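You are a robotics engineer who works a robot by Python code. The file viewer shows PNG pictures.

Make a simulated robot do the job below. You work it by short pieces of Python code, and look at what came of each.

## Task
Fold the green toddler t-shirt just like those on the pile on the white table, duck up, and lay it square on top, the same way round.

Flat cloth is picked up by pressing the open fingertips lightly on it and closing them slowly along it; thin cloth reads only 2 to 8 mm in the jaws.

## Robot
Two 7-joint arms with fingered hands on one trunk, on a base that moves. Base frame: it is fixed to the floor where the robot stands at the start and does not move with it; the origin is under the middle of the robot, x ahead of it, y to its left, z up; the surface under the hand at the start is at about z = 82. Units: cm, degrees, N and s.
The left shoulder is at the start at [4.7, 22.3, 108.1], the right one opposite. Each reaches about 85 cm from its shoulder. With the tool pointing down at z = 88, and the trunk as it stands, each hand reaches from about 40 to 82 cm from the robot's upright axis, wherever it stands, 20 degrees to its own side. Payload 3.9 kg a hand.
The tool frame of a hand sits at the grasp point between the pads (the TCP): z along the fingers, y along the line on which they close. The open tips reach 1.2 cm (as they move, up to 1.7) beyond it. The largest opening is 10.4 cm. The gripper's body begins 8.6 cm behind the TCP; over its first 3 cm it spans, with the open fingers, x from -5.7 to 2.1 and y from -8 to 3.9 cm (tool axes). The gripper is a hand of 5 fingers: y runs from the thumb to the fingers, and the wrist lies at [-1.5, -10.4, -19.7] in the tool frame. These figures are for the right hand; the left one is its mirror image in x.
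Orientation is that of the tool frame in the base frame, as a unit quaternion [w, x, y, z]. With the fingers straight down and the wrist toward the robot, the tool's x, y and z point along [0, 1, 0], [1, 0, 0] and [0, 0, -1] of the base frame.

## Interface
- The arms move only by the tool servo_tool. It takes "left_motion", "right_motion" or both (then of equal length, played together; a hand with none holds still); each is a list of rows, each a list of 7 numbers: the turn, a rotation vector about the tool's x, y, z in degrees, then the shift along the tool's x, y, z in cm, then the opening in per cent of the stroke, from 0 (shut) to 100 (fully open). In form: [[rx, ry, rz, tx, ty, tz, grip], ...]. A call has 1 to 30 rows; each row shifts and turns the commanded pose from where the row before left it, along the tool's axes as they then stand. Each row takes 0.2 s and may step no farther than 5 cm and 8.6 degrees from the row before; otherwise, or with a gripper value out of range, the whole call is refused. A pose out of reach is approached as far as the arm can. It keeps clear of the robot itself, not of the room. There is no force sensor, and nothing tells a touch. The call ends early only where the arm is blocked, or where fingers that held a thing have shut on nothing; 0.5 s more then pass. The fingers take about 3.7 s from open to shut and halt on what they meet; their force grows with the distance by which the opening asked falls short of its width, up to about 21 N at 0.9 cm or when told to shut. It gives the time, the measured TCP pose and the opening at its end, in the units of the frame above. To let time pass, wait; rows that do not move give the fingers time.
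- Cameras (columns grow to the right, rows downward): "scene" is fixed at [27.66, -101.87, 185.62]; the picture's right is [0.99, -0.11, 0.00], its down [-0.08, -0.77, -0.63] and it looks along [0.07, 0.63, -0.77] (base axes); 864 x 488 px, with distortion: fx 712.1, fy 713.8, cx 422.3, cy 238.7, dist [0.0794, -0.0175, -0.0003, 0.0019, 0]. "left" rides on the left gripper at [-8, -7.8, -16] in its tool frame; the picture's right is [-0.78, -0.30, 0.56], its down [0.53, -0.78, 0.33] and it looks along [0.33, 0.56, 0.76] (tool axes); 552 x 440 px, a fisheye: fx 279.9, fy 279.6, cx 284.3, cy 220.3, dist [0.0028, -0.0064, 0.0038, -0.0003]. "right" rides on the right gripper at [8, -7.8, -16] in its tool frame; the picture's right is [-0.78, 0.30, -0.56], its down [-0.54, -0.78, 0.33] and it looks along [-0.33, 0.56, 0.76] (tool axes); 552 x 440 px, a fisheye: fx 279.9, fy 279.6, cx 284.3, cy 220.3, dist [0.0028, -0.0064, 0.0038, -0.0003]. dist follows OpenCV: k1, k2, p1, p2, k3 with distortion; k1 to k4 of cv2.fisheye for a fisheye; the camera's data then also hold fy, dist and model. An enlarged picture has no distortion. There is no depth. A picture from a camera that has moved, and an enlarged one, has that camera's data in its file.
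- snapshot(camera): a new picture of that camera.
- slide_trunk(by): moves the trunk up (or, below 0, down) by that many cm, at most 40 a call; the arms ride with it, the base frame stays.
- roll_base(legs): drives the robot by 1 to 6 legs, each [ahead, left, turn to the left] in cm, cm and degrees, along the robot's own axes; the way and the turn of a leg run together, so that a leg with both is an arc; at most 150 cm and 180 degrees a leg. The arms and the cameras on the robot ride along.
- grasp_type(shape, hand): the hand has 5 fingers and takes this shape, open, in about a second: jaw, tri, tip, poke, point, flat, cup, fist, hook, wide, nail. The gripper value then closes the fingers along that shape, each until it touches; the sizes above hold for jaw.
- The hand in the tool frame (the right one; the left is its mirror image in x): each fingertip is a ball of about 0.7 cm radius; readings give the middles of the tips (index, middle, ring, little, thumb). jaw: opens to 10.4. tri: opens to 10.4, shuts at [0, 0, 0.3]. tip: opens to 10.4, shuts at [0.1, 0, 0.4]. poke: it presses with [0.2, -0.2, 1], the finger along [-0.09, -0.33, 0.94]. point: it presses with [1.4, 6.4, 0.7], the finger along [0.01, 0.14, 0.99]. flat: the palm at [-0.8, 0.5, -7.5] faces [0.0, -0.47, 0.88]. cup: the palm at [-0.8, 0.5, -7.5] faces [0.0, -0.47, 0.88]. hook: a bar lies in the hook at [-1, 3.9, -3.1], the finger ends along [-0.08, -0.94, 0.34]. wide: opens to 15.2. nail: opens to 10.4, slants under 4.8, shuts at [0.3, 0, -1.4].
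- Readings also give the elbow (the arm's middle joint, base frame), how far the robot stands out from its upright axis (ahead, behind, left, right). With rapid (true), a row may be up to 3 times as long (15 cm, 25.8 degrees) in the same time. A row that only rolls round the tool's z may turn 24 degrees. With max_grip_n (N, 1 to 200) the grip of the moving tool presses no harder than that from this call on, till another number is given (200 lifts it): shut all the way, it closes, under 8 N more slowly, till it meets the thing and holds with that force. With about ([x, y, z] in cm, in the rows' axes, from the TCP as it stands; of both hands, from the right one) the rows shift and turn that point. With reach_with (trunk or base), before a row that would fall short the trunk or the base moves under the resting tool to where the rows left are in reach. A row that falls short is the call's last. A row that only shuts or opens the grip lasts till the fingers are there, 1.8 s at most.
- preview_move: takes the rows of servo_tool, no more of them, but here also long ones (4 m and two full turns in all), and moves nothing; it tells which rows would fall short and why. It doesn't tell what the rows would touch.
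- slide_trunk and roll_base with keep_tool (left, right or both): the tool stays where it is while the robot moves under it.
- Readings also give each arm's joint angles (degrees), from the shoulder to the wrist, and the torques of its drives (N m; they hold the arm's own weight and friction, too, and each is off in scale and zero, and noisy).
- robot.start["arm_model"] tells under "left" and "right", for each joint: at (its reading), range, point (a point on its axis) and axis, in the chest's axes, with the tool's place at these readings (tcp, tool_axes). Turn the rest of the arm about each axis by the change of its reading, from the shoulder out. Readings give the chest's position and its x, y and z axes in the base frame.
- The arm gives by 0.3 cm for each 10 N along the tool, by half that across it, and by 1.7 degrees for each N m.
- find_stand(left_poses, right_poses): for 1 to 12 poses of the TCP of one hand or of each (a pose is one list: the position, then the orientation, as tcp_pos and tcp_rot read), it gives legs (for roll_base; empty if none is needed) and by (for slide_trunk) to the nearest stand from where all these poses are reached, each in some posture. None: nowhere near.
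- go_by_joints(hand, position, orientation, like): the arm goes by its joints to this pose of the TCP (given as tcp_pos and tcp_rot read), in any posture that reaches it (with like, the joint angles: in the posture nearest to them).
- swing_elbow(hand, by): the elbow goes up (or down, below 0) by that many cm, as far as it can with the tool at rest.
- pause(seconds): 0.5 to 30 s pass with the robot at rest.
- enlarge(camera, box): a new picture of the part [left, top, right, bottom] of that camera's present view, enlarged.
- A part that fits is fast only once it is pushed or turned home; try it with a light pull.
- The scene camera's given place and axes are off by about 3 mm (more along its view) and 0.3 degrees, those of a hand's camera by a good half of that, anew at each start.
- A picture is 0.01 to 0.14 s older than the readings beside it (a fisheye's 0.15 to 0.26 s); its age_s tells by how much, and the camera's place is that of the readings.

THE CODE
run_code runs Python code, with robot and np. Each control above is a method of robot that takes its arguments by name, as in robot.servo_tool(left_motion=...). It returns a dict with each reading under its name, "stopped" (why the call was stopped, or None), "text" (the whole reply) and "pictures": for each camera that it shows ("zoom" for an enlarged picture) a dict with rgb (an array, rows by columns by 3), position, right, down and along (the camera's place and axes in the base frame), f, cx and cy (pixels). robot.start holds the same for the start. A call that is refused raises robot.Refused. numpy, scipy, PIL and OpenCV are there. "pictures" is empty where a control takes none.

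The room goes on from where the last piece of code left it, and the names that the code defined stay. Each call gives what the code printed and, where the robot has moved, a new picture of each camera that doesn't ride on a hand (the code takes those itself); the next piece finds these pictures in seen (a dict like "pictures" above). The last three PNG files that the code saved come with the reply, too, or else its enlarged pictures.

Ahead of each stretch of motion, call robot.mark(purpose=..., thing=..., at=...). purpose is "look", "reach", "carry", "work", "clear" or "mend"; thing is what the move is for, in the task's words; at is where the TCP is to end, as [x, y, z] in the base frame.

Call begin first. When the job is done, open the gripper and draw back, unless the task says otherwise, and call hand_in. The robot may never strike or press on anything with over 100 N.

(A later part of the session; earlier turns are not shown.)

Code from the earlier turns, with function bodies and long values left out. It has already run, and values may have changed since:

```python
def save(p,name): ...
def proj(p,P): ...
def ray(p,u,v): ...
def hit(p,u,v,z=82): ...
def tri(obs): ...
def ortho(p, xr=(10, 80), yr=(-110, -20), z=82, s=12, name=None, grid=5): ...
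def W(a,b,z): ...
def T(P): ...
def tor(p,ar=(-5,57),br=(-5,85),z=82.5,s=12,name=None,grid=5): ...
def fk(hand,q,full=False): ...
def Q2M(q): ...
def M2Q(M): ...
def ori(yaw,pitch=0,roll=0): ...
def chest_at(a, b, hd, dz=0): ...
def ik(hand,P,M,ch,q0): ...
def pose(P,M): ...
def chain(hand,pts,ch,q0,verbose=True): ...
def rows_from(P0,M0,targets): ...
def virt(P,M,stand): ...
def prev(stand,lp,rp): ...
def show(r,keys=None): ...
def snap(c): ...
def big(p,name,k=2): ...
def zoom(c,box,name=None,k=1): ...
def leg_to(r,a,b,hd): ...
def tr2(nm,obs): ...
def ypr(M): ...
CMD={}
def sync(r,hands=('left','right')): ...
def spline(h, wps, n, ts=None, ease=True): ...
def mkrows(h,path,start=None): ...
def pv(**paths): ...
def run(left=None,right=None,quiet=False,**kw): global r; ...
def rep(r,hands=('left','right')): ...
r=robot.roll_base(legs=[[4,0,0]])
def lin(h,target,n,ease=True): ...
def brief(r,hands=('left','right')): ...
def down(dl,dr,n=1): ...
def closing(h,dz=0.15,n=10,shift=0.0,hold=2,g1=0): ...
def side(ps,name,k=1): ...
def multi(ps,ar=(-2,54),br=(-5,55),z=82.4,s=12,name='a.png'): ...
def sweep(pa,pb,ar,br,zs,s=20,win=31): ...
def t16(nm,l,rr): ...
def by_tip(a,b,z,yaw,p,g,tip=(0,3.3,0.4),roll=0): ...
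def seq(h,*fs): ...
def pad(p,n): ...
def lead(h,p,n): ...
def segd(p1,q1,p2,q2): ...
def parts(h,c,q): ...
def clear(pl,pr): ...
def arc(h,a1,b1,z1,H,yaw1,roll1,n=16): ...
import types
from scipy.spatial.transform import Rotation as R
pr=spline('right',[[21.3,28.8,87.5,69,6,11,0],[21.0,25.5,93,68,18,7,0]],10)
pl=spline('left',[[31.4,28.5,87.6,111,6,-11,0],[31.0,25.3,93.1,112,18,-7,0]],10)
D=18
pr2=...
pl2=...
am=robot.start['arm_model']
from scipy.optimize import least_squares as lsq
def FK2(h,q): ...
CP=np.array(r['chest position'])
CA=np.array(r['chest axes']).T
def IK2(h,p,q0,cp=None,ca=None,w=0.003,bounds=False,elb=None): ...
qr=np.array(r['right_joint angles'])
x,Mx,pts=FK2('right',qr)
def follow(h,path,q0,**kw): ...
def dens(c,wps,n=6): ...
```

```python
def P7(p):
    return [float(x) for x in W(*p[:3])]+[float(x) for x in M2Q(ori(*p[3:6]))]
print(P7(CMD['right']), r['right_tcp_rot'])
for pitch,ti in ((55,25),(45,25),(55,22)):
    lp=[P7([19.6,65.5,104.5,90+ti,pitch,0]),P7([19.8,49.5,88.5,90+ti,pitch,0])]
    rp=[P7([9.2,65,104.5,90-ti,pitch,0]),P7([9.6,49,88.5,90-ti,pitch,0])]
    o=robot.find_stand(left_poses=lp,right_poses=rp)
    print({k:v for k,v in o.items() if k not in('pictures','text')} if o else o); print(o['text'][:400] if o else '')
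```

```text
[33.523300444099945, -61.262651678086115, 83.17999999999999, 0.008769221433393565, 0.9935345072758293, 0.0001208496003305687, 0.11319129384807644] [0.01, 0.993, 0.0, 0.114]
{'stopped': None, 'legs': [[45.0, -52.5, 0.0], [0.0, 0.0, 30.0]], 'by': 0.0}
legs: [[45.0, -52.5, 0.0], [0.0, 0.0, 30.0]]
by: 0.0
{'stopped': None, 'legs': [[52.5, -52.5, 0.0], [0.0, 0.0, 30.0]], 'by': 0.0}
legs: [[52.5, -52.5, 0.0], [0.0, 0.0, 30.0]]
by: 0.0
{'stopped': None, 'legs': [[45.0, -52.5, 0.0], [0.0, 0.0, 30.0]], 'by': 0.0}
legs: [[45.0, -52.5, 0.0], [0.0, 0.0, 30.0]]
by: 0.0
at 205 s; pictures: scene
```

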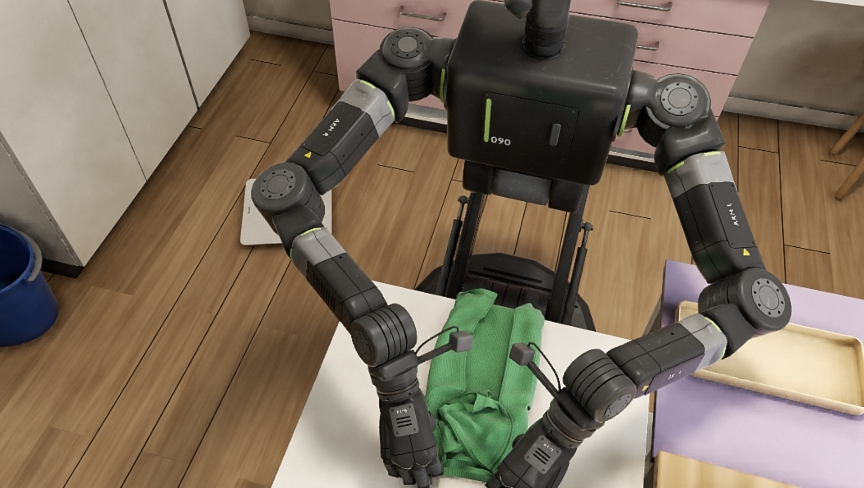

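```python
for yaw,pt,ro in ((62,28,4),(58,30,0),(58,34,0),(60,30,0)):
    pr2=np.vstack([pr,[[20.8,3.5+D,89.5,(68+yaw)/2,(18+pt)/2,3,0],[20.7,1.5+D,85.3,yaw,pt,ro,0]]])
    o=follow('right',dens(CMD['right'],pr2[[9,10,11]]),qr); print(yaw,pt,ro,np.round(o[-1][0]),end=' ')
    q=pv(right=pr2)
run(pl,pr)
L1=snap('left');R1=snap('right');S1=snap('scene')
side([L1,R1],'hands.png',1.5)
```

```text
62 28 4 [  69.   42.  -77.  119. -163.   50. -116.] every row is in reach

58 30 0 [  68.   42.  -77.  119. -166.   48. -119.] every row is in reach

58 34 0 [  64.   43.  -76.  120. -174.   46. -116.] every row is in reach

60 30 0 [  68.   41.  -77.  120. -168.   51. -117.] every row is in reach

left t 207.8 at [31.28, 25.17, 93.25, 111.85, 17.9, -7.13] err [0.28, -0.13, 0.15, -0.15, -0.1, -0.13] gap 0.14
   q [72.7, 38.9, -57.0, 108.6, 45.8, -64.5, 43.3] tau [14.9, 2.38, 7.05, 1.45, -0.5, 0.85, -0.03]
   tips [[-0.91, 1.16, 0.51], [1.08, 0.48, 0.17], [2.7, 0.3, -0.06], [4.24, 0.5, -1.23], [-0.15, 0.01, 0.01]]
right t 207.8 at [21.34, 25.38, 93.27, 67.56, 17.95, 6.99] err [0.34, -0.12, 0.27, -0.44, -0.05, -0.01] gap 0.32
   q [86.7, 33.2, -75.5, 104.0, -134.1, 58.1, -125.5] tau [13.29, 0.12, 8.18, 0.44, -0.71, -0.53, -0.03]
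   tips [[0.67, 0.81, 0.34], [-1.15, 1.04, 0.47], [-2.78, 0.4, -0.04], [-4.29, 0.6, -1.23], [0.14, 0.22, -0.1]]
at 208 s; pictures: scene, hands.png
```

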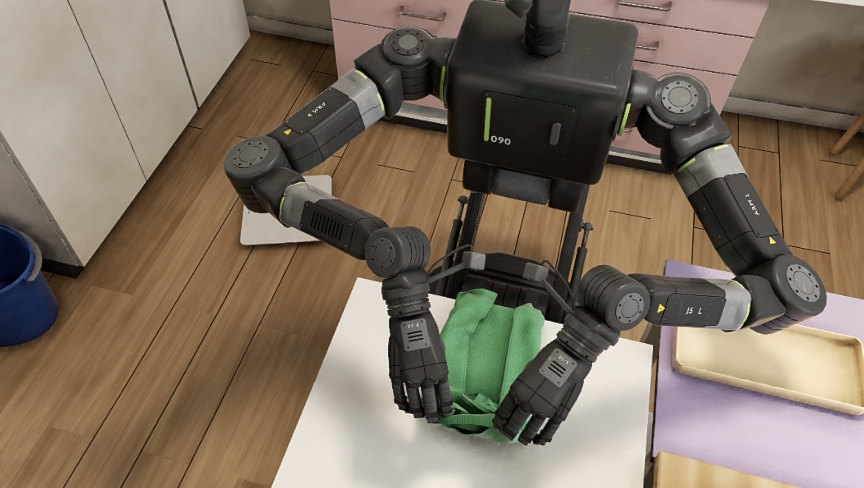

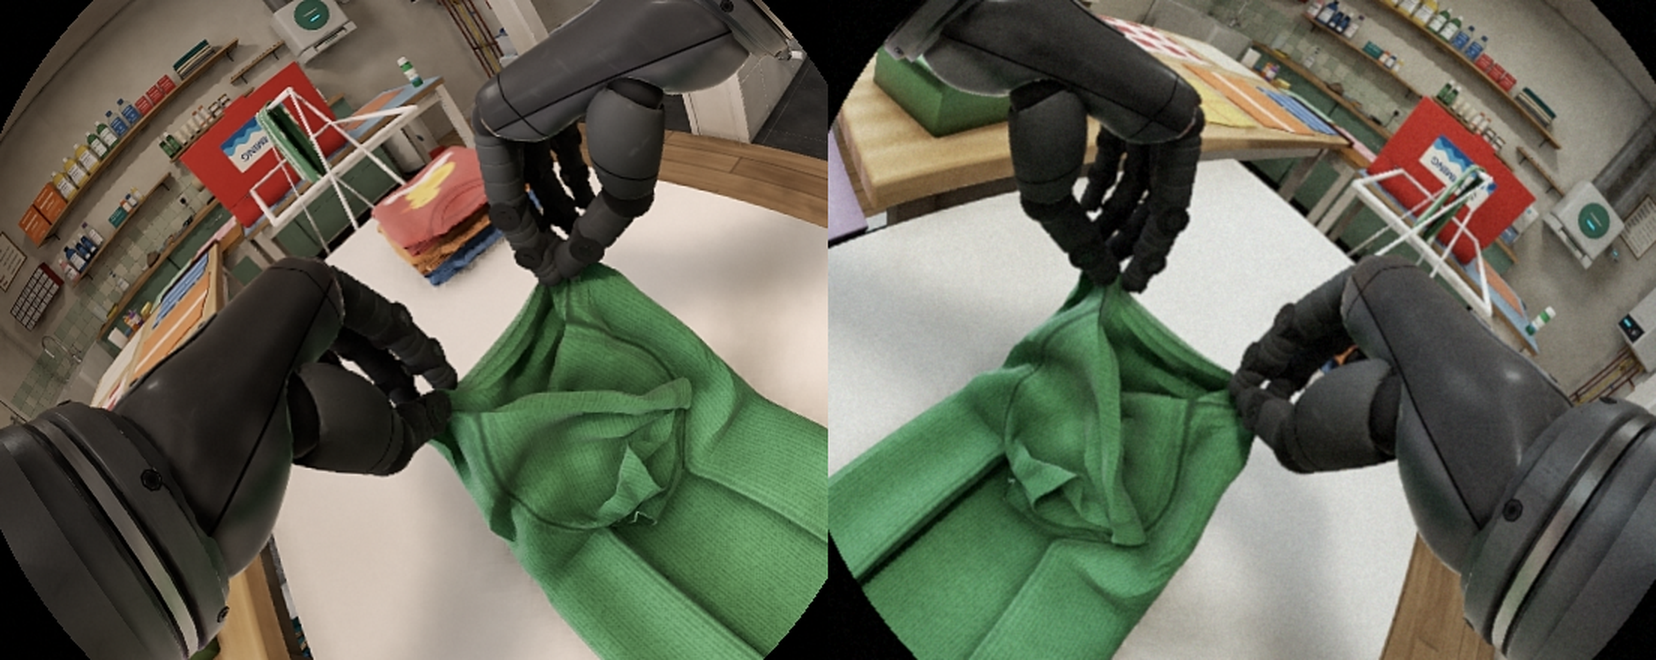

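```python
for nm,uv in [('cab1',(420,125)),('cab2',(660,172)),('scale1',(246,179)),('scale2',(332,176)),('scale3',(332,240)),('scale4',(241,245)),('wardrobe1',(82,275)),('wardrobe2',(250,35)),('bucket',(58,315)),('chair',(836,197))]:
    print(nm,np.round(T(hit(S1,*uv,0)),0))
```

```text
cab1 [ -24. -131.    0.]
cab2 [  66. -129.    0.]
scale1 [-77. -87.   0.]
scale2 [-48. -96.   0.]
scale3 [-38. -68.   0.]
scale4 [-66. -58.   0.]
wardrobe1 [-109.  -34.    0.]
wardrobe2 [-110. -167.    0.]
bucket [-108.  -19.   -0.]
chair [ 124. -131.    0.]
at 208 s; pictures: none, as the robot has not moved
```

```python
r=robot.roll_base(legs=[[-18,0,0]]); print(r['stopped'], r['robot x, y, heading'], T(np.array(r['robot x, y, heading'][:2]+[0])), r['left_finger_gap'], r['right_finger_gap'])
sync(r); CMD['left'][6]=0; CMD['right'][6]=0; print(CMD)
L1=snap('left');R1=snap('right');S1=snap('scene')
side([L1,R1],'hands.png',1.5)
zoom('scene',[380,250,600,458],'z.png',1)
multi([S1],br=(-10,40),s=16,z=83,name='top.png')
```

```text
None [65.52, 13.0, -112.2] [ 24.5 -51.1   0. ] 0.14 0.32
{'left': array([ 31.6,   7.4,  93.2, 111.9,  17.8,  -7.2,   0. ]), 'right': array([21.7,  7.6, 93.2, 68.2, 17.9,  7.1,  0. ])}
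at 210 s; pictures: scene, hands.png, z.png, top.png
```

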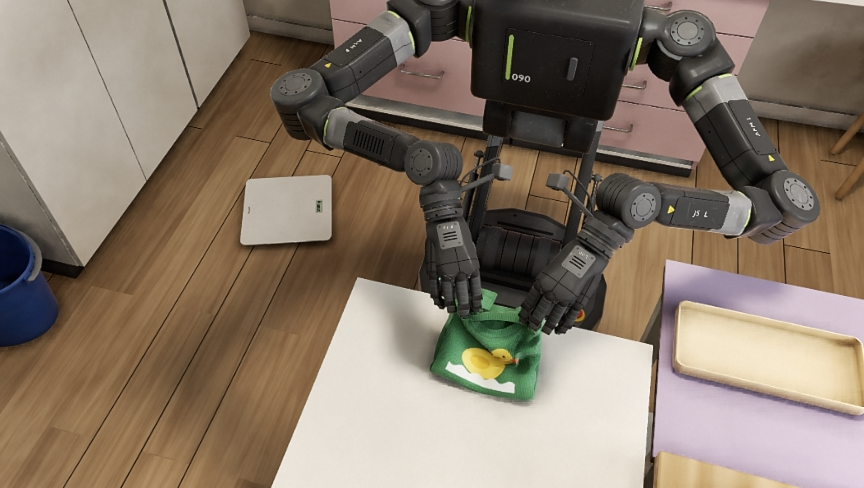

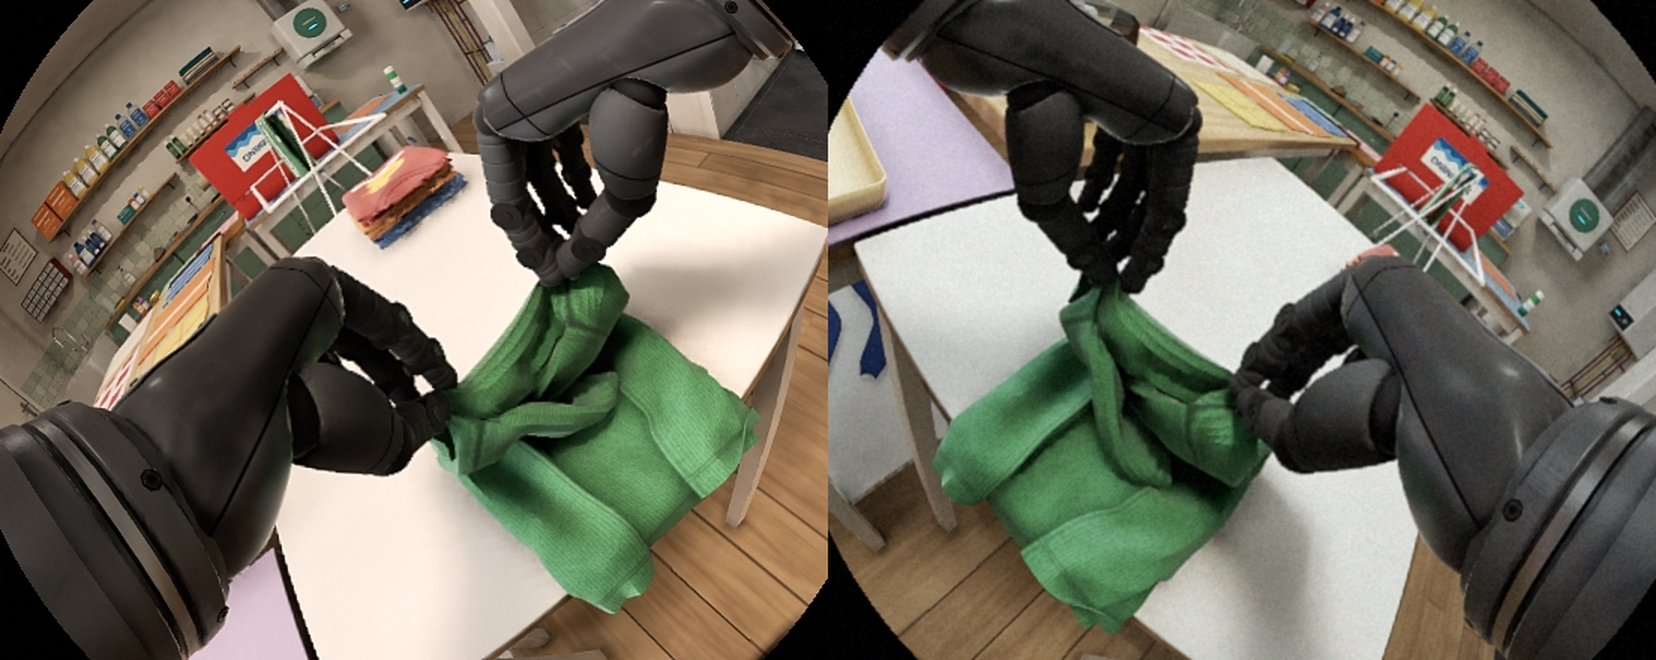

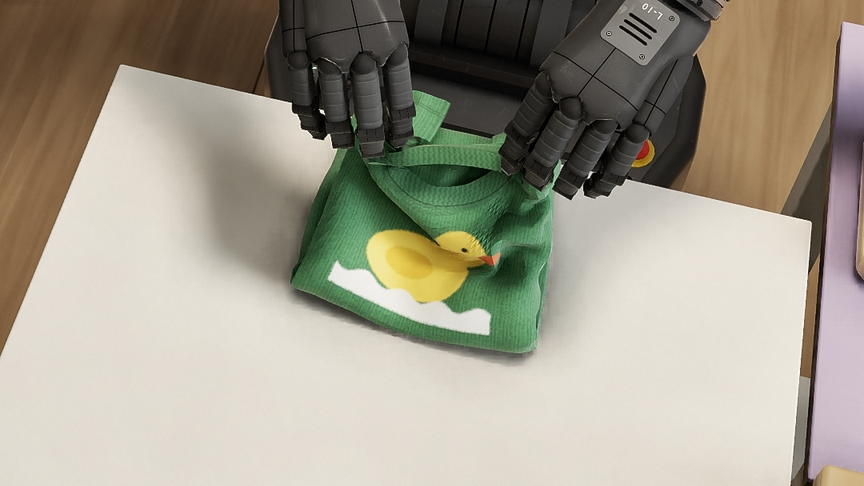

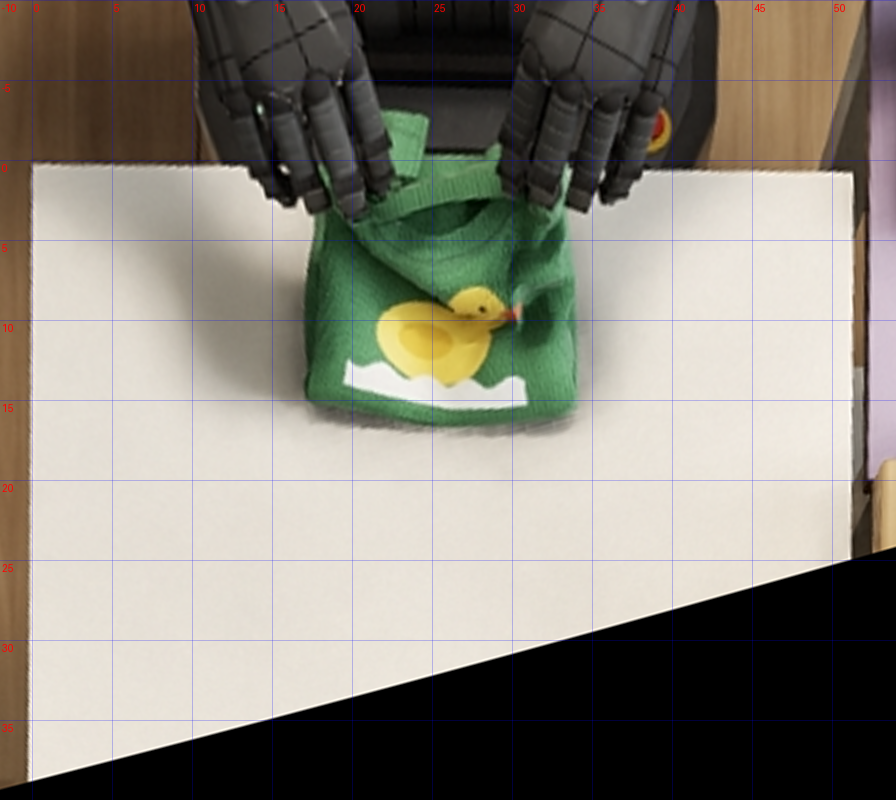

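```python
pr=spline('right',[[21.3,4.8,90.0,65,24,5,0],[20.9,2.8,85.8,61,30,3,0]],11)
pl=spline('left',[[31.2,3.8,90.0,115,24,-5,0],[30.9,1.1,85.9,119,30,-3,0]],11)
q=pv(left=pl,right=pr); clear(pl,pr)
if 'every row' in q['text']:
    run(pl,pr)
    L1=snap('left');R1=snap('right');S1=snap('scene')
    side([L1,R1],'hands.png',1.5)
    ZS=zoom('scene',[400,270,580,420],'z.png',1)
    multi([ZS,R1,L1],ar=(10,40),br=(-10,25),s=20,z=84,name='top.png')
```

```text
every row is in reach

min clearance (np.float64(4.1), 0, 'cam', 'cam') end (np.float64(6.3), 10, 'fing', 'fing')
left t 212.8 at [30.94, 1.04, 85.93, 118.97, 29.95, -3.1] err [0.04, -0.06, 0.03, -0.03, -0.05, -0.1] gap 0.14
   q [52.3, 46.2, -57.9, 123.4, 19.3, -49.5, 50.1] tau [11.2, 4.16, 6.17, 2.81, -0.65, 0.87, 0.0]
   tips [[-0.91, 1.16, 0.51], [1.06, 0.56, 0.09], [2.7, 0.3, -0.06], [4.21, 0.52, -1.35], [-0.15, 0.01, 0.01]]
right t 212.8 at [20.92, 2.79, 85.86, 60.84, 30.05, 2.71] err [0.02, -0.01, 0.06, -0.16, 0.05, -0.29] gap 0.29
   q [65.8, 40.5, -72.8, 116.9, -163.9, 47.9, -120.6] tau [10.8, 0.67, 7.46, 2.47, -0.95, -0.4, 0.05]
   tips [[0.67, 0.81, 0.34], [-1.15, 1.04, 0.47], [-2.78, 0.4, -0.04], [-4.29, 0.6, -1.23], [0.14, 0.22, -0.1]]
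at 213 s; pictures: scene, hands.png, z.png, top.png
```

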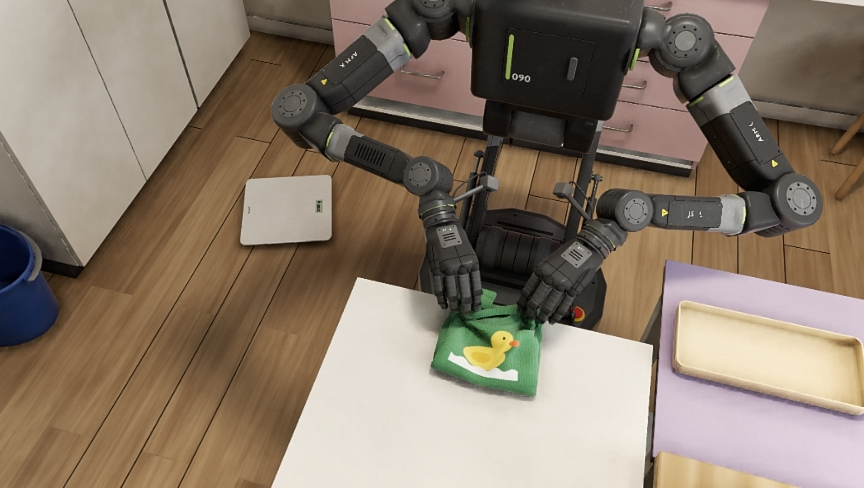

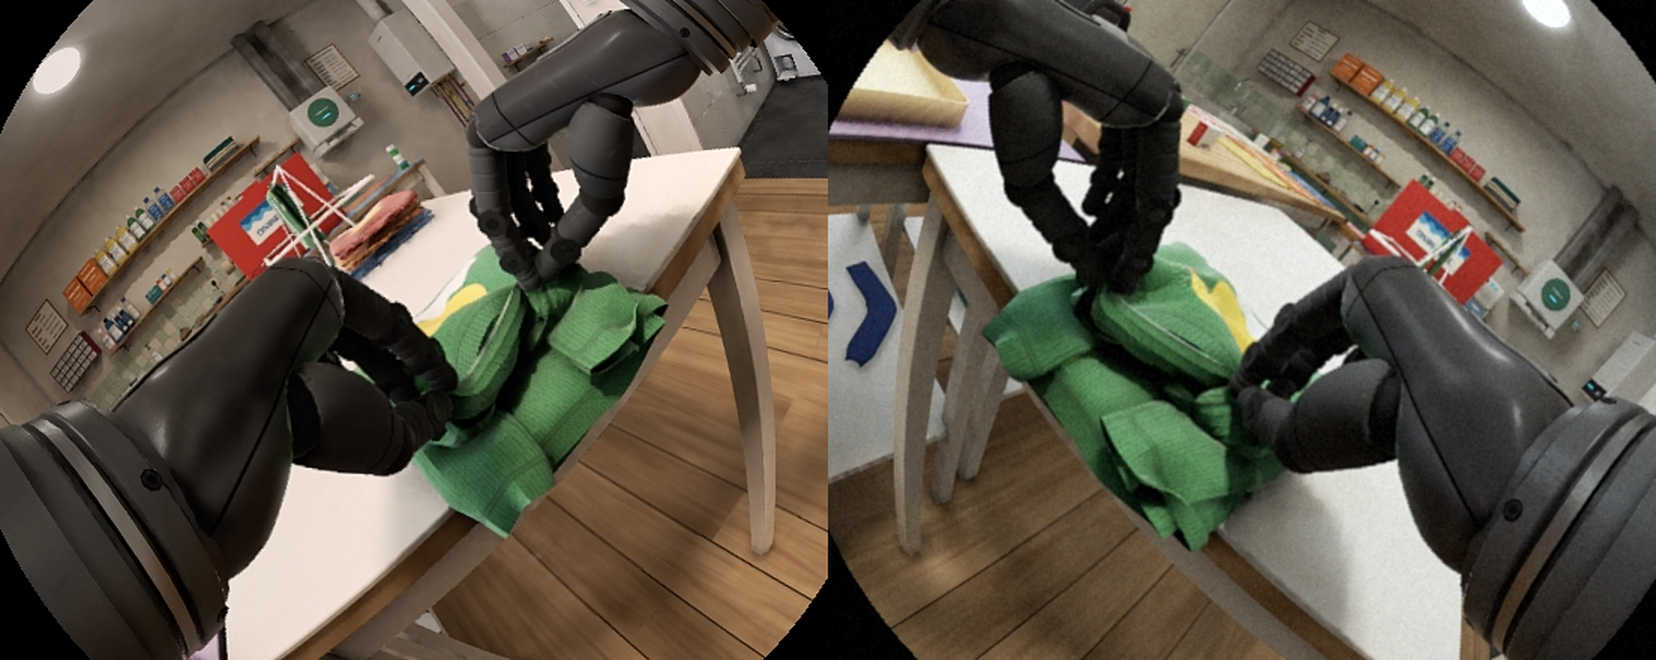

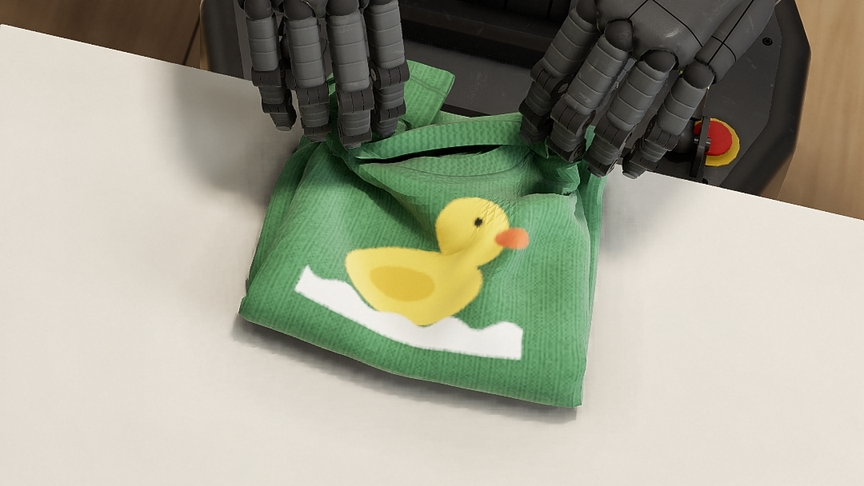

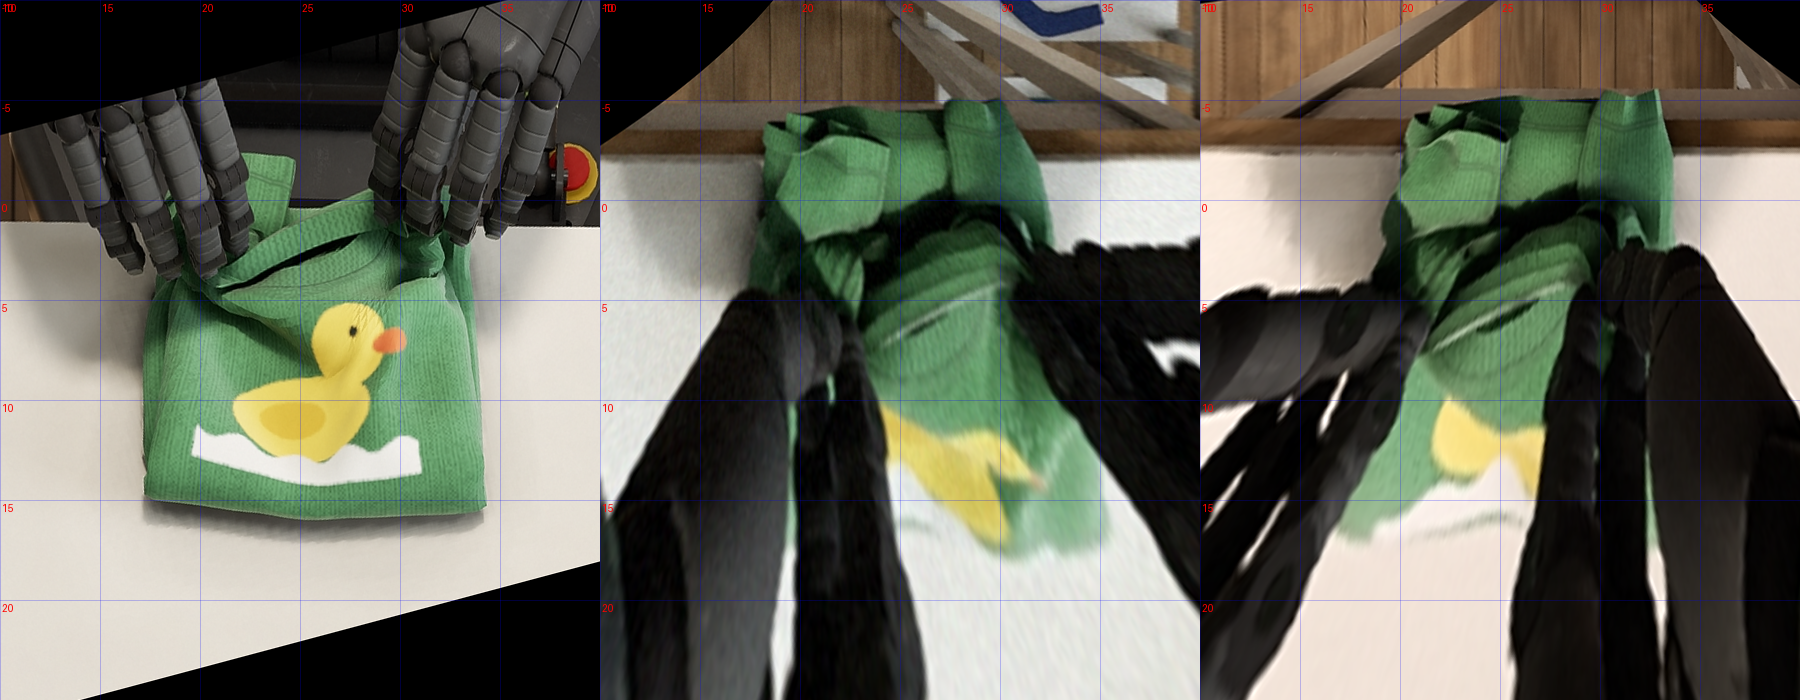

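```python
robot.mark(purpose="clear",thing="green t-shirt: let go of the shoulders",at=[float(x) for x in W(19,-3,91)])
pr=seq('right',lambda h:lin(h,[20.7,0.9,86.2,61,30,3,36],8,False),lambda h:spline(h,[[20.4,-1.2,88,61,26,3,38],[19,-3,91.5,60,18,0,38]],8))
pl=seq('left',lambda h:lin(h,[31.1,-0.8,86.2,119,30,-3,36],8,False),lambda h:spline(h,[[31.4,-2.4,88,119,26,-3,38],[32.5,-3.5,91.5,120,18,0,38]],8))
q=pv(left=pl,right=pr); clear(pl,pr)
if 'every row' in q['text']:
    run(pl,pr)
    L1=snap('left');R1=snap('right');S1=snap('scene')
    side([L1,R1],'hands.png',1.5)
    ZS=zoom('scene',[400,270,580,420],'z.png',1)
    multi([ZS,R1,L1],ar=(10,40),br=(-10,25),s=20,z=84,name='top.png')
```

```text
every row is in reach

min clearance (np.float64(5.2), 7, 'fing', 'fing') end (np.float64(7.8), 15, 'fing', 'fing')
left t 216.9 at [32.53, -3.55, 91.54, 120.19, 18.18, 0.17] err [0.03, -0.05, 0.04, 0.19, 0.18, 0.17] gap 3.8
   q [66.6, 47.7, -57.3, 131.8, 40.4, -70.9, 47.2] tau [11.85, 3.63, 6.08, 1.32, -0.77, 0.75, -0.02]
   tips [[-0.54, 2.67, 0.44], [1.03, 2.72, 0.41], [2.74, 2.65, -0.02], [4.35, 2.92, -1.18], [0.03, -2.75, 0.33]]
right t 216.9 at [18.97, -3.09, 91.48, 59.97, 18.12, 0.09] err [-0.03, -0.09, -0.02, -0.03, 0.12, 0.09] gap 3.86
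   q [74.3, 41.6, -66.6, 127.9, -141.4, 69.9, -128.1] tau [11.05, 0.81, 7.17, 1.34, -0.8, -0.36, 0.04]
   tips [[0.58, 2.73, 0.4], [-1.13, 2.62, 0.35], [-2.8, 2.69, 0.07], [-4.32, 2.99, -1.23], [-0.03, -2.83, 0.32]]
at 217 s; pictures: scene, hands.png, z.png, top.png
```

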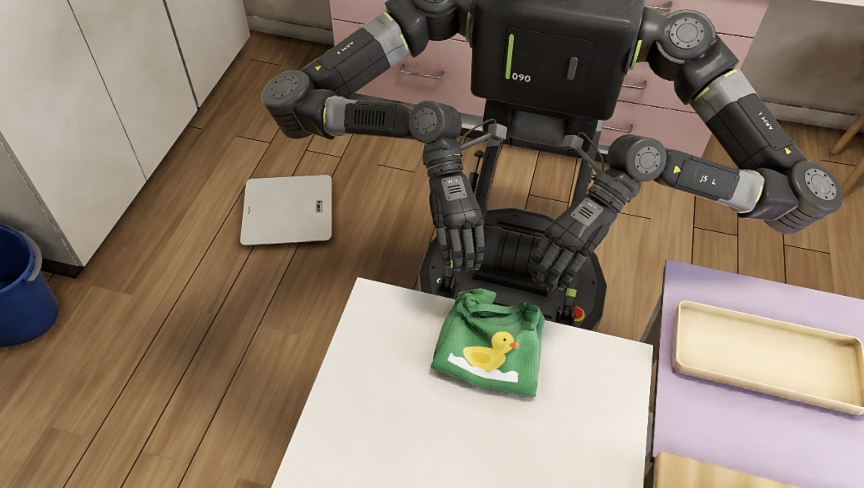

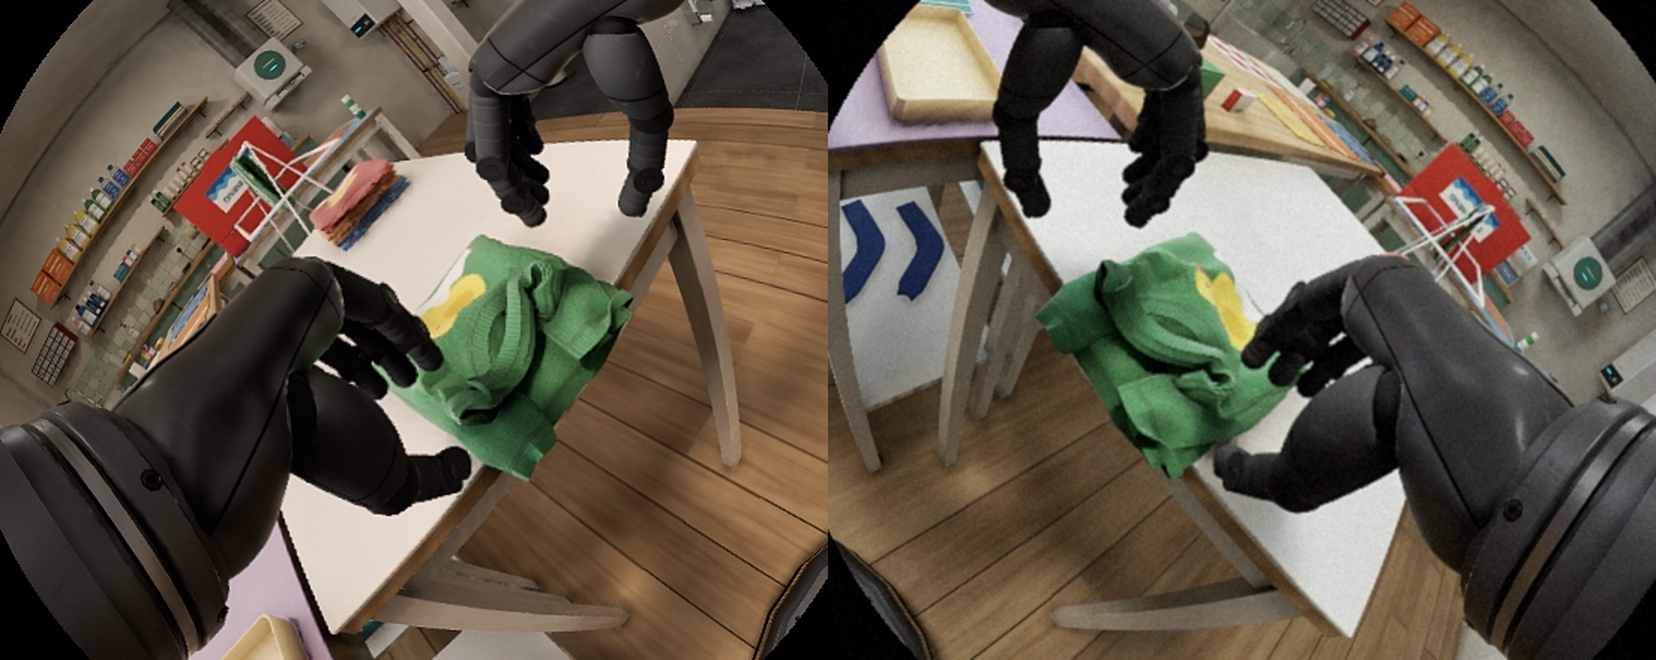

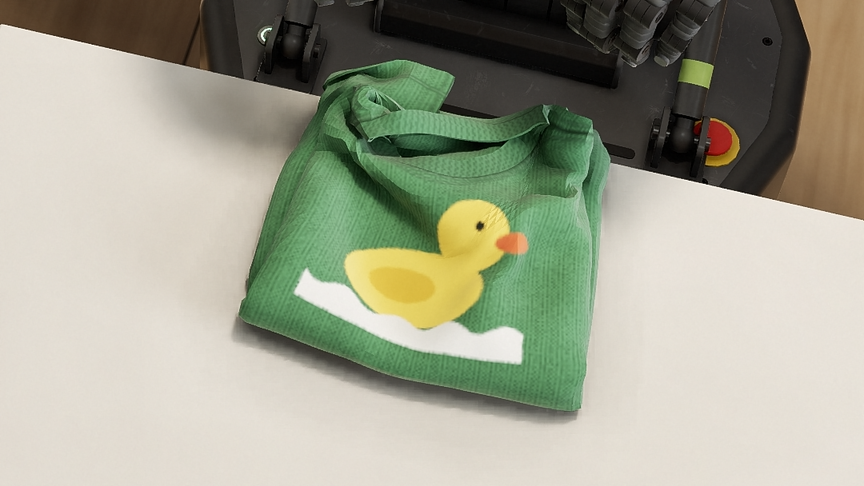

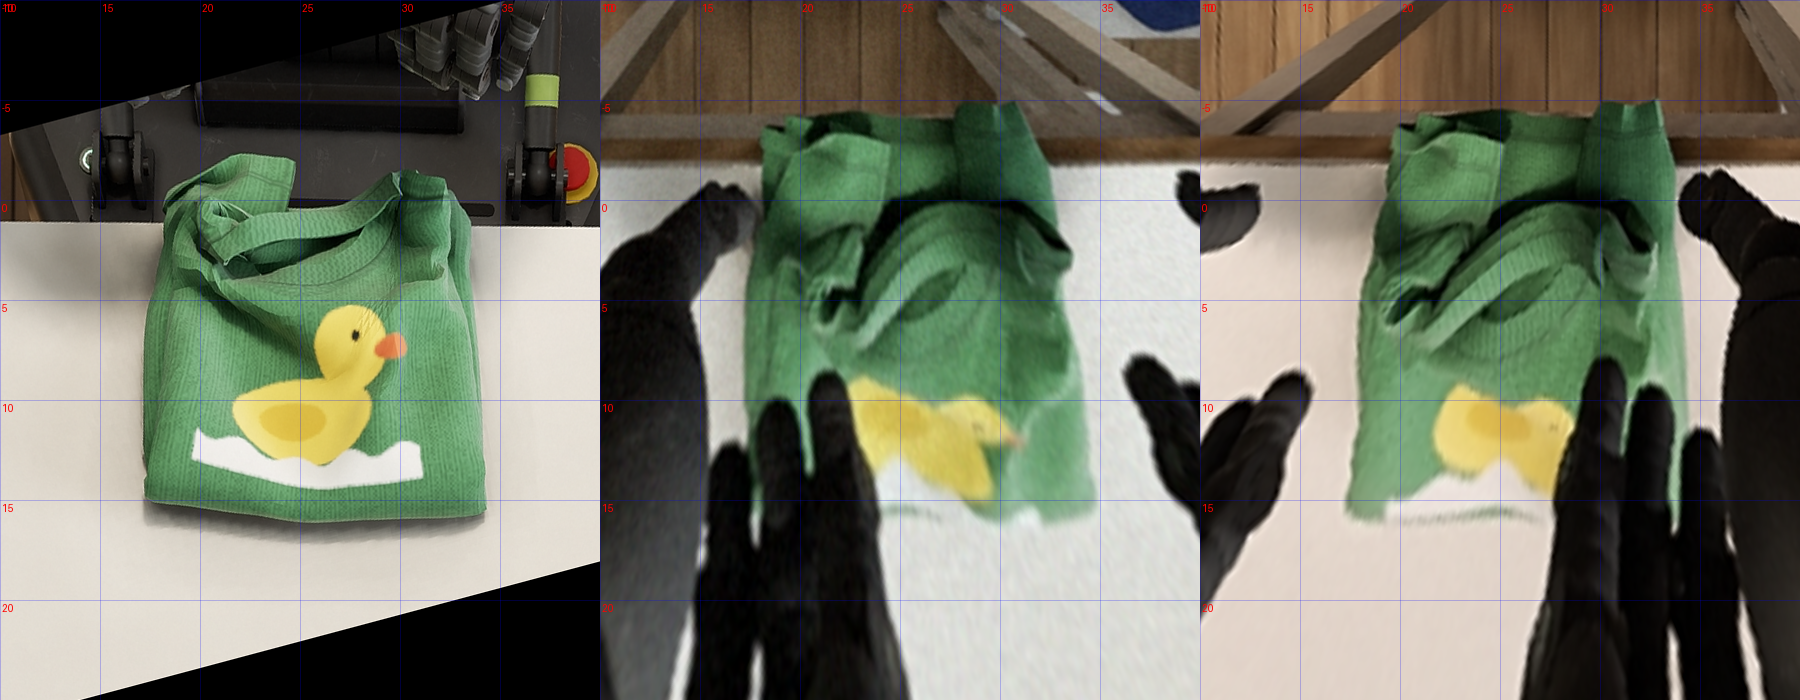

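```python
ZL=zoom('left',[280,150,440,330],None,1)
ZR=zoom('right',[130,150,290,330],None,1)
side([ZL,ZR],'zz.png',1.7)
ZS2=zoom('scene',[440,280,560,348],'z.png',2)
```

```text
at 217 s; pictures: zz.png, z.png
```

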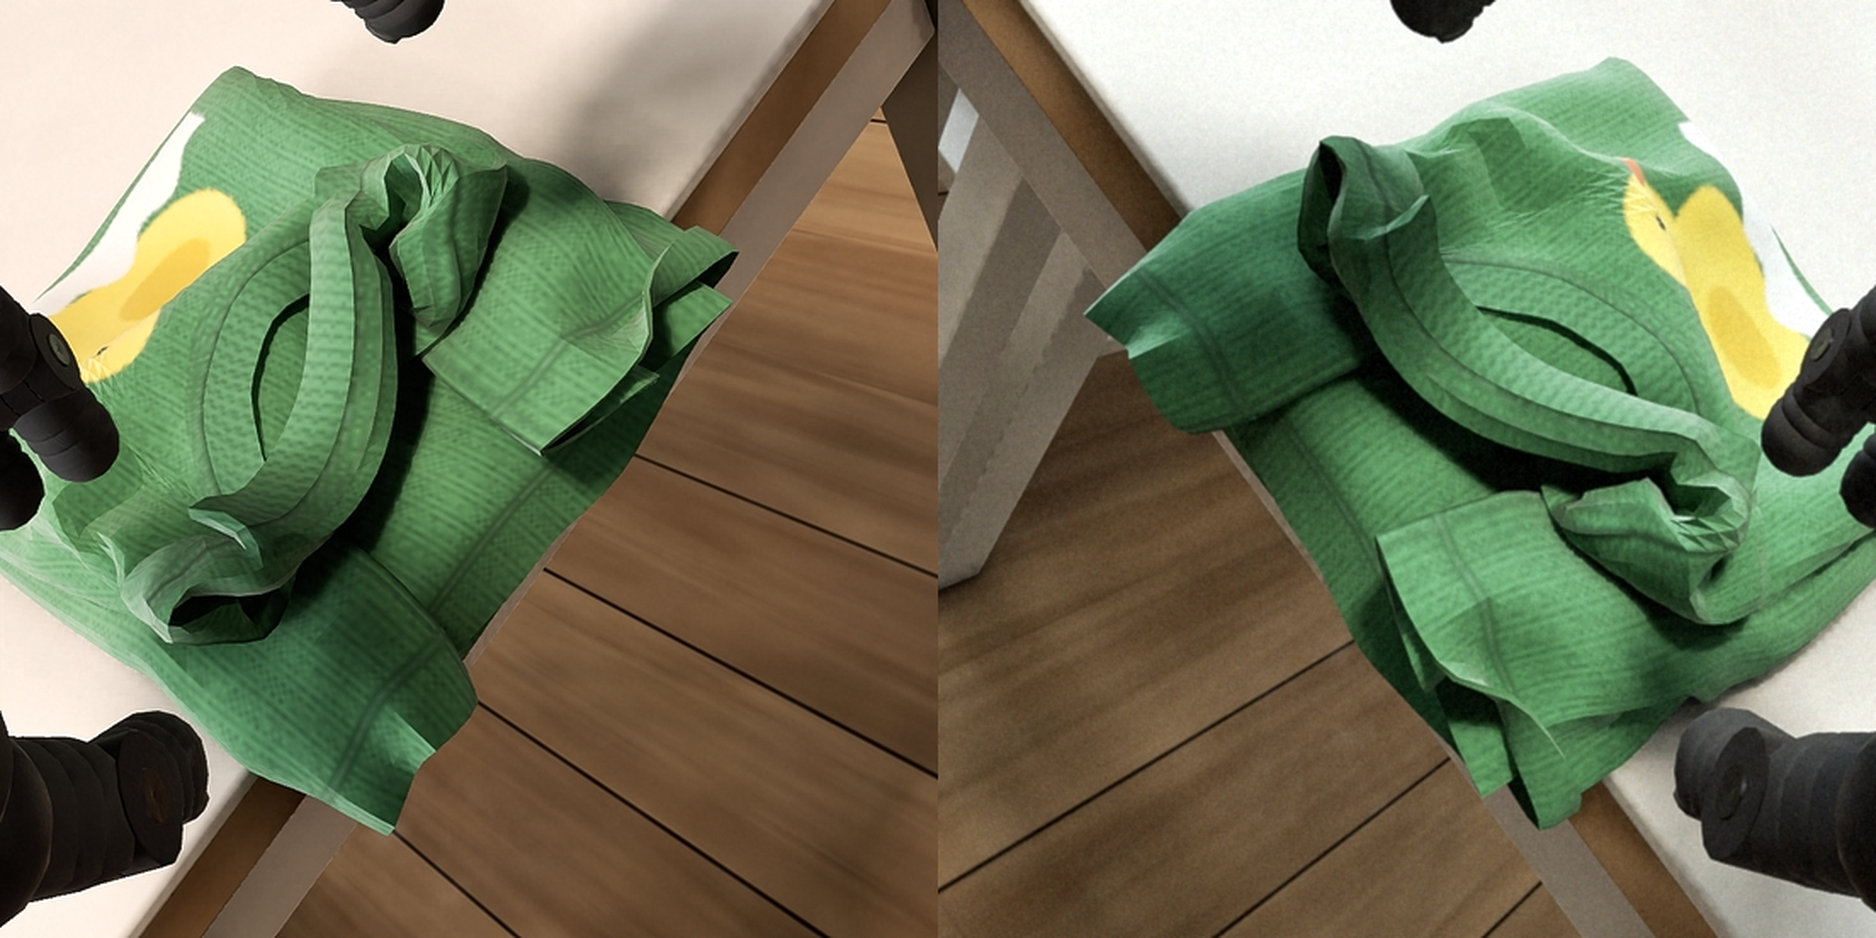

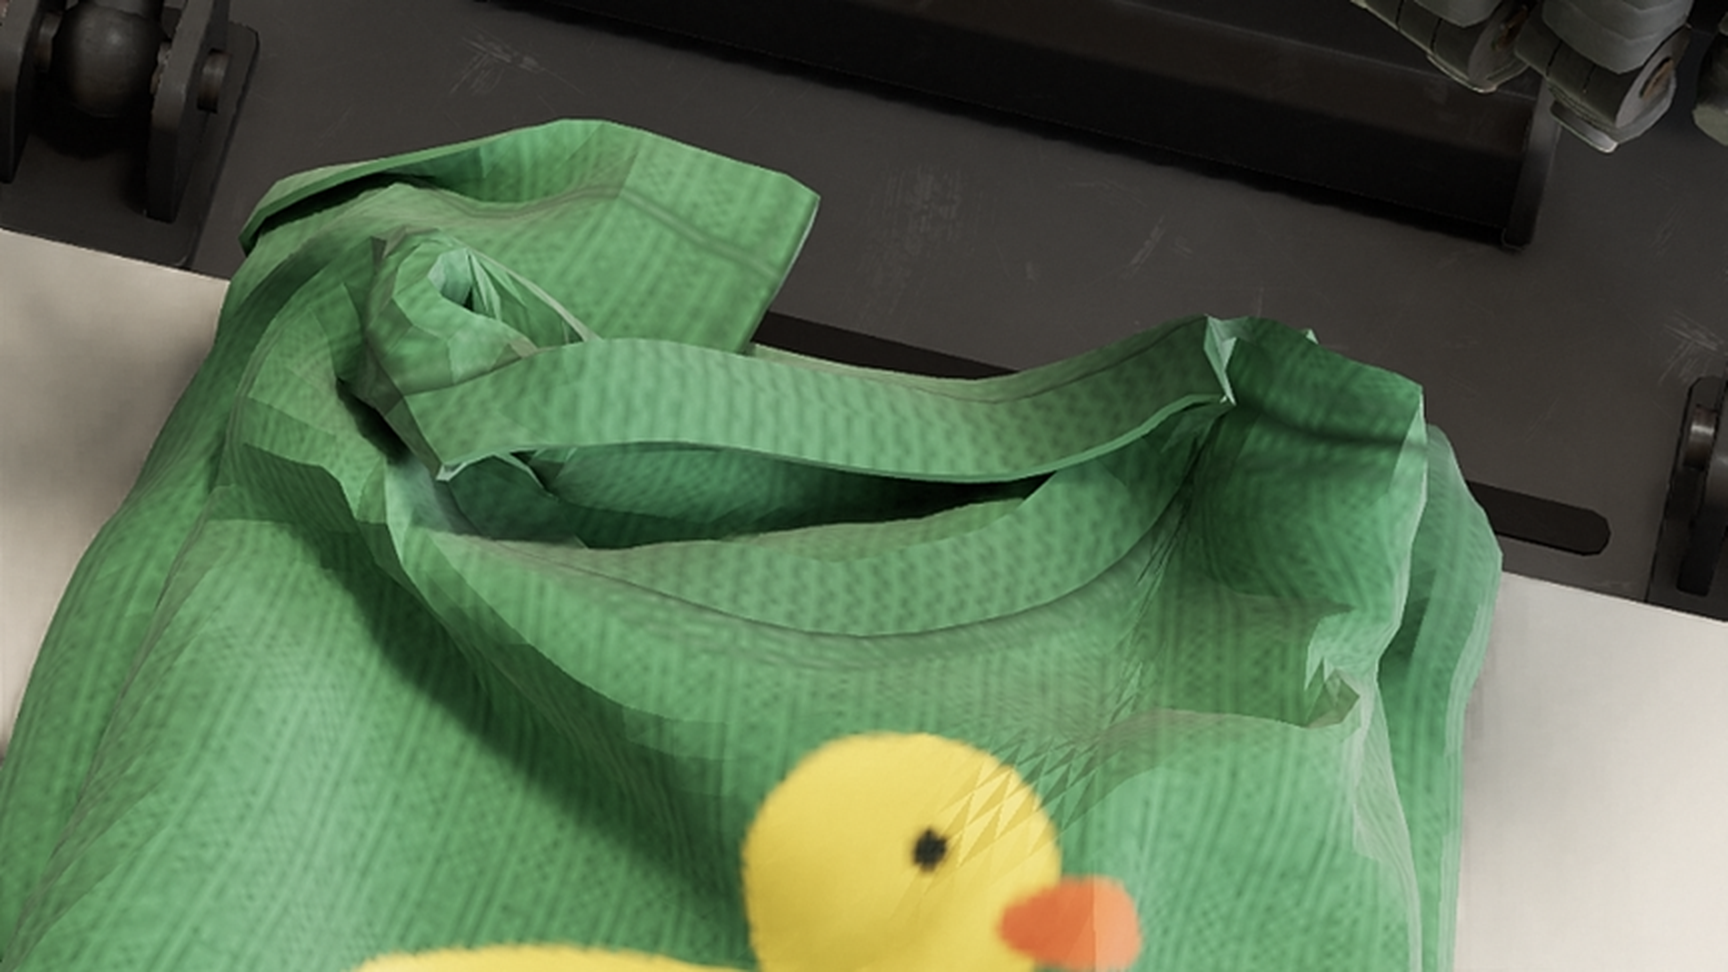

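```python
def t3(l=None,r_=None,s=None):
    o=[]
    if l: o.append((ZL,l[0]/1.7,l[1]/1.7))
    if r_: o.append((ZR,(r_[0]-938)/1.7,r_[1]/1.7))
    if s: o.append((ZS2,s[0]/2,s[1]/2))
    P,e=tri(o); return np.round(T(P),1),np.round(e,2)
print('Rtip',t3((345,200),(1695,415),(445,475)))
print('Ltip',t3((190,512),(1428,196),(1228,400)))
print('Lcorner',t3((168,625),(1322,140)))
print('Rlump',t3((420,150),(1735,540),(450,235)))
print('eye',t3((100,352),(1661,221),(930,848)))
print('Rflapcorner',t3((541,452),(1378,538),(818,198)))
print('Lhemcorner',t3((392,833),(1086,314)))
print('Rhemcorner',t3((738,252),(1542,828)))
print('Rlumplow',t3((435,330),(1556,520)))
print('foldR',t3((237,66),None,None) if 0 else '')
print('bandmid',t3((310,350),(1560,362),(800,455)))
print('Lflap',t3((472,690),(1190,430)))
```

```text
Rtip (array([22.1,  4.4, 86.1]), array([0.2, 0.8, 0.7]))
Ltip (array([30.1,  1.5, 86.4]), array([0.2, 0.2, 0.1]))
Lcorner (array([32.5,  1. , 85.4]), array([0.1, 0.1]))
Rlump (array([20.6,  2. , 87. ]), array([0.3, 0.5, 0.3]))
eye (array([27.9,  8.2, 86.2]), array([0.2, 0.1, 0.1]))
Rflapcorner (array([24.7, -2.3, 83.2]), array([0.2, 0.2, 0.1]))
Lhemcorner (array([33.1, -2.2, 79.5]), array([0.1, 0.1]))
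Rhemcorner (array([17.8, -1.3, 80.5]), array([0.1, 0.1]))
Rlumplow (array([23.1,  2.5, 82.7]), array([0.1, 0.1]))
foldR 
bandmid (array([25.5,  2.8, 85.4]), array([0.1, 0.1, 0.2]))
Lflap (array([29.5, -1.9, 79.7]), array([0., 0.]))
at 217 s; pictures: none, as the robot has not moved
```

```python
def tp(h,a,b,z,yaw,pitch=0,roll=0,g=50,tip=None):
    if tip is None: tip=(-1.1 if h=='right' else 1.1,0.75+5.15*g/100,0.4)
    P=T(W(a,b,z)-ori(yaw,pitch,roll)@np.array(tip)); return [P[0],P[1],P[2],yaw,pitch,roll,g]
pr=spline('right',[tp('right',21,6.2,89.5,55,3),tp('right',21,7.2,86.8,55),tp('right',21,6.4,85.4,55),tp('right',20.8,2.6,85.0,55)],14)
pl=spline('left',[tp('left',31.6,4.4,89.5,125,3),tp('left',31.6,5.2,86.8,125),tp('left',31.6,4.6,85.4,125),tp('left',31.7,1.6,84.9,125)],14)
q=pv(left=pl,right=pr); clear(pl,pr)
if 'every row' in q['text']:
    robot.mark(purpose="work",thing="green t-shirt: smooth the collar and shoulders out",at=[float(x) for x in W(*tp('right',20.3,-2.5,84,55)[:3])])
    run(pl,pr)
    ZL=zoom('left',[210,130,410,330],None,1)
    ZR=zoom('right',[160,130,360,330],None,1)
    side([ZL,ZR],'zz.png',1.6)
    ZS=zoom('scene',[400,270,580,420],'z.png',1)
```

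```text
every row is in reach

min clearance (np.float64(4.3), 10, 'cam', 'cam') end (np.float64(4.6), 13, 'cam', 'cam')
left t 220.2 at [32.74, -1.7, 85.36, 124.95, 0.1, 0.05] err [0.04, 0.05, 0.06, -0.05, 0.1, 0.05] gap 5.05
   q [71.1, 41.5, -63.4, 115.7, 55.2, -74.4, 33.7] tau [14.21, 1.84, 6.69, 1.38, -0.32, 0.63, -0.02]
   tips [[-0.65, 3.36, 0.45], [1.13, 3.25, 0.37], [2.74, 3.26, 0.04], [4.3, 3.49, -1.15], [0.1, -3.3, 0.28]]
right t 220.2 at [19.7, -0.85, 85.43, 54.89, 0.34, -0.04] err [-0.09, -0.1, 0.03, -0.11, 0.34, -0.04] gap 5.1
   q [78.4, 33.8, -72.2, 110.1, -124.9, 71.6, -142.2] tau [12.42, -0.22, 7.51, 1.27, -0.39, -0.39, -0.02]
   tips [[0.58, 3.3, 0.43], [-1.08, 3.27, 0.42], [-2.81, 3.35, 0.0], [-4.19, 3.62, -1.17], [0.0, -3.37, 0.3]]
at 221 s; pictures: scene, zz.png, z.png
```

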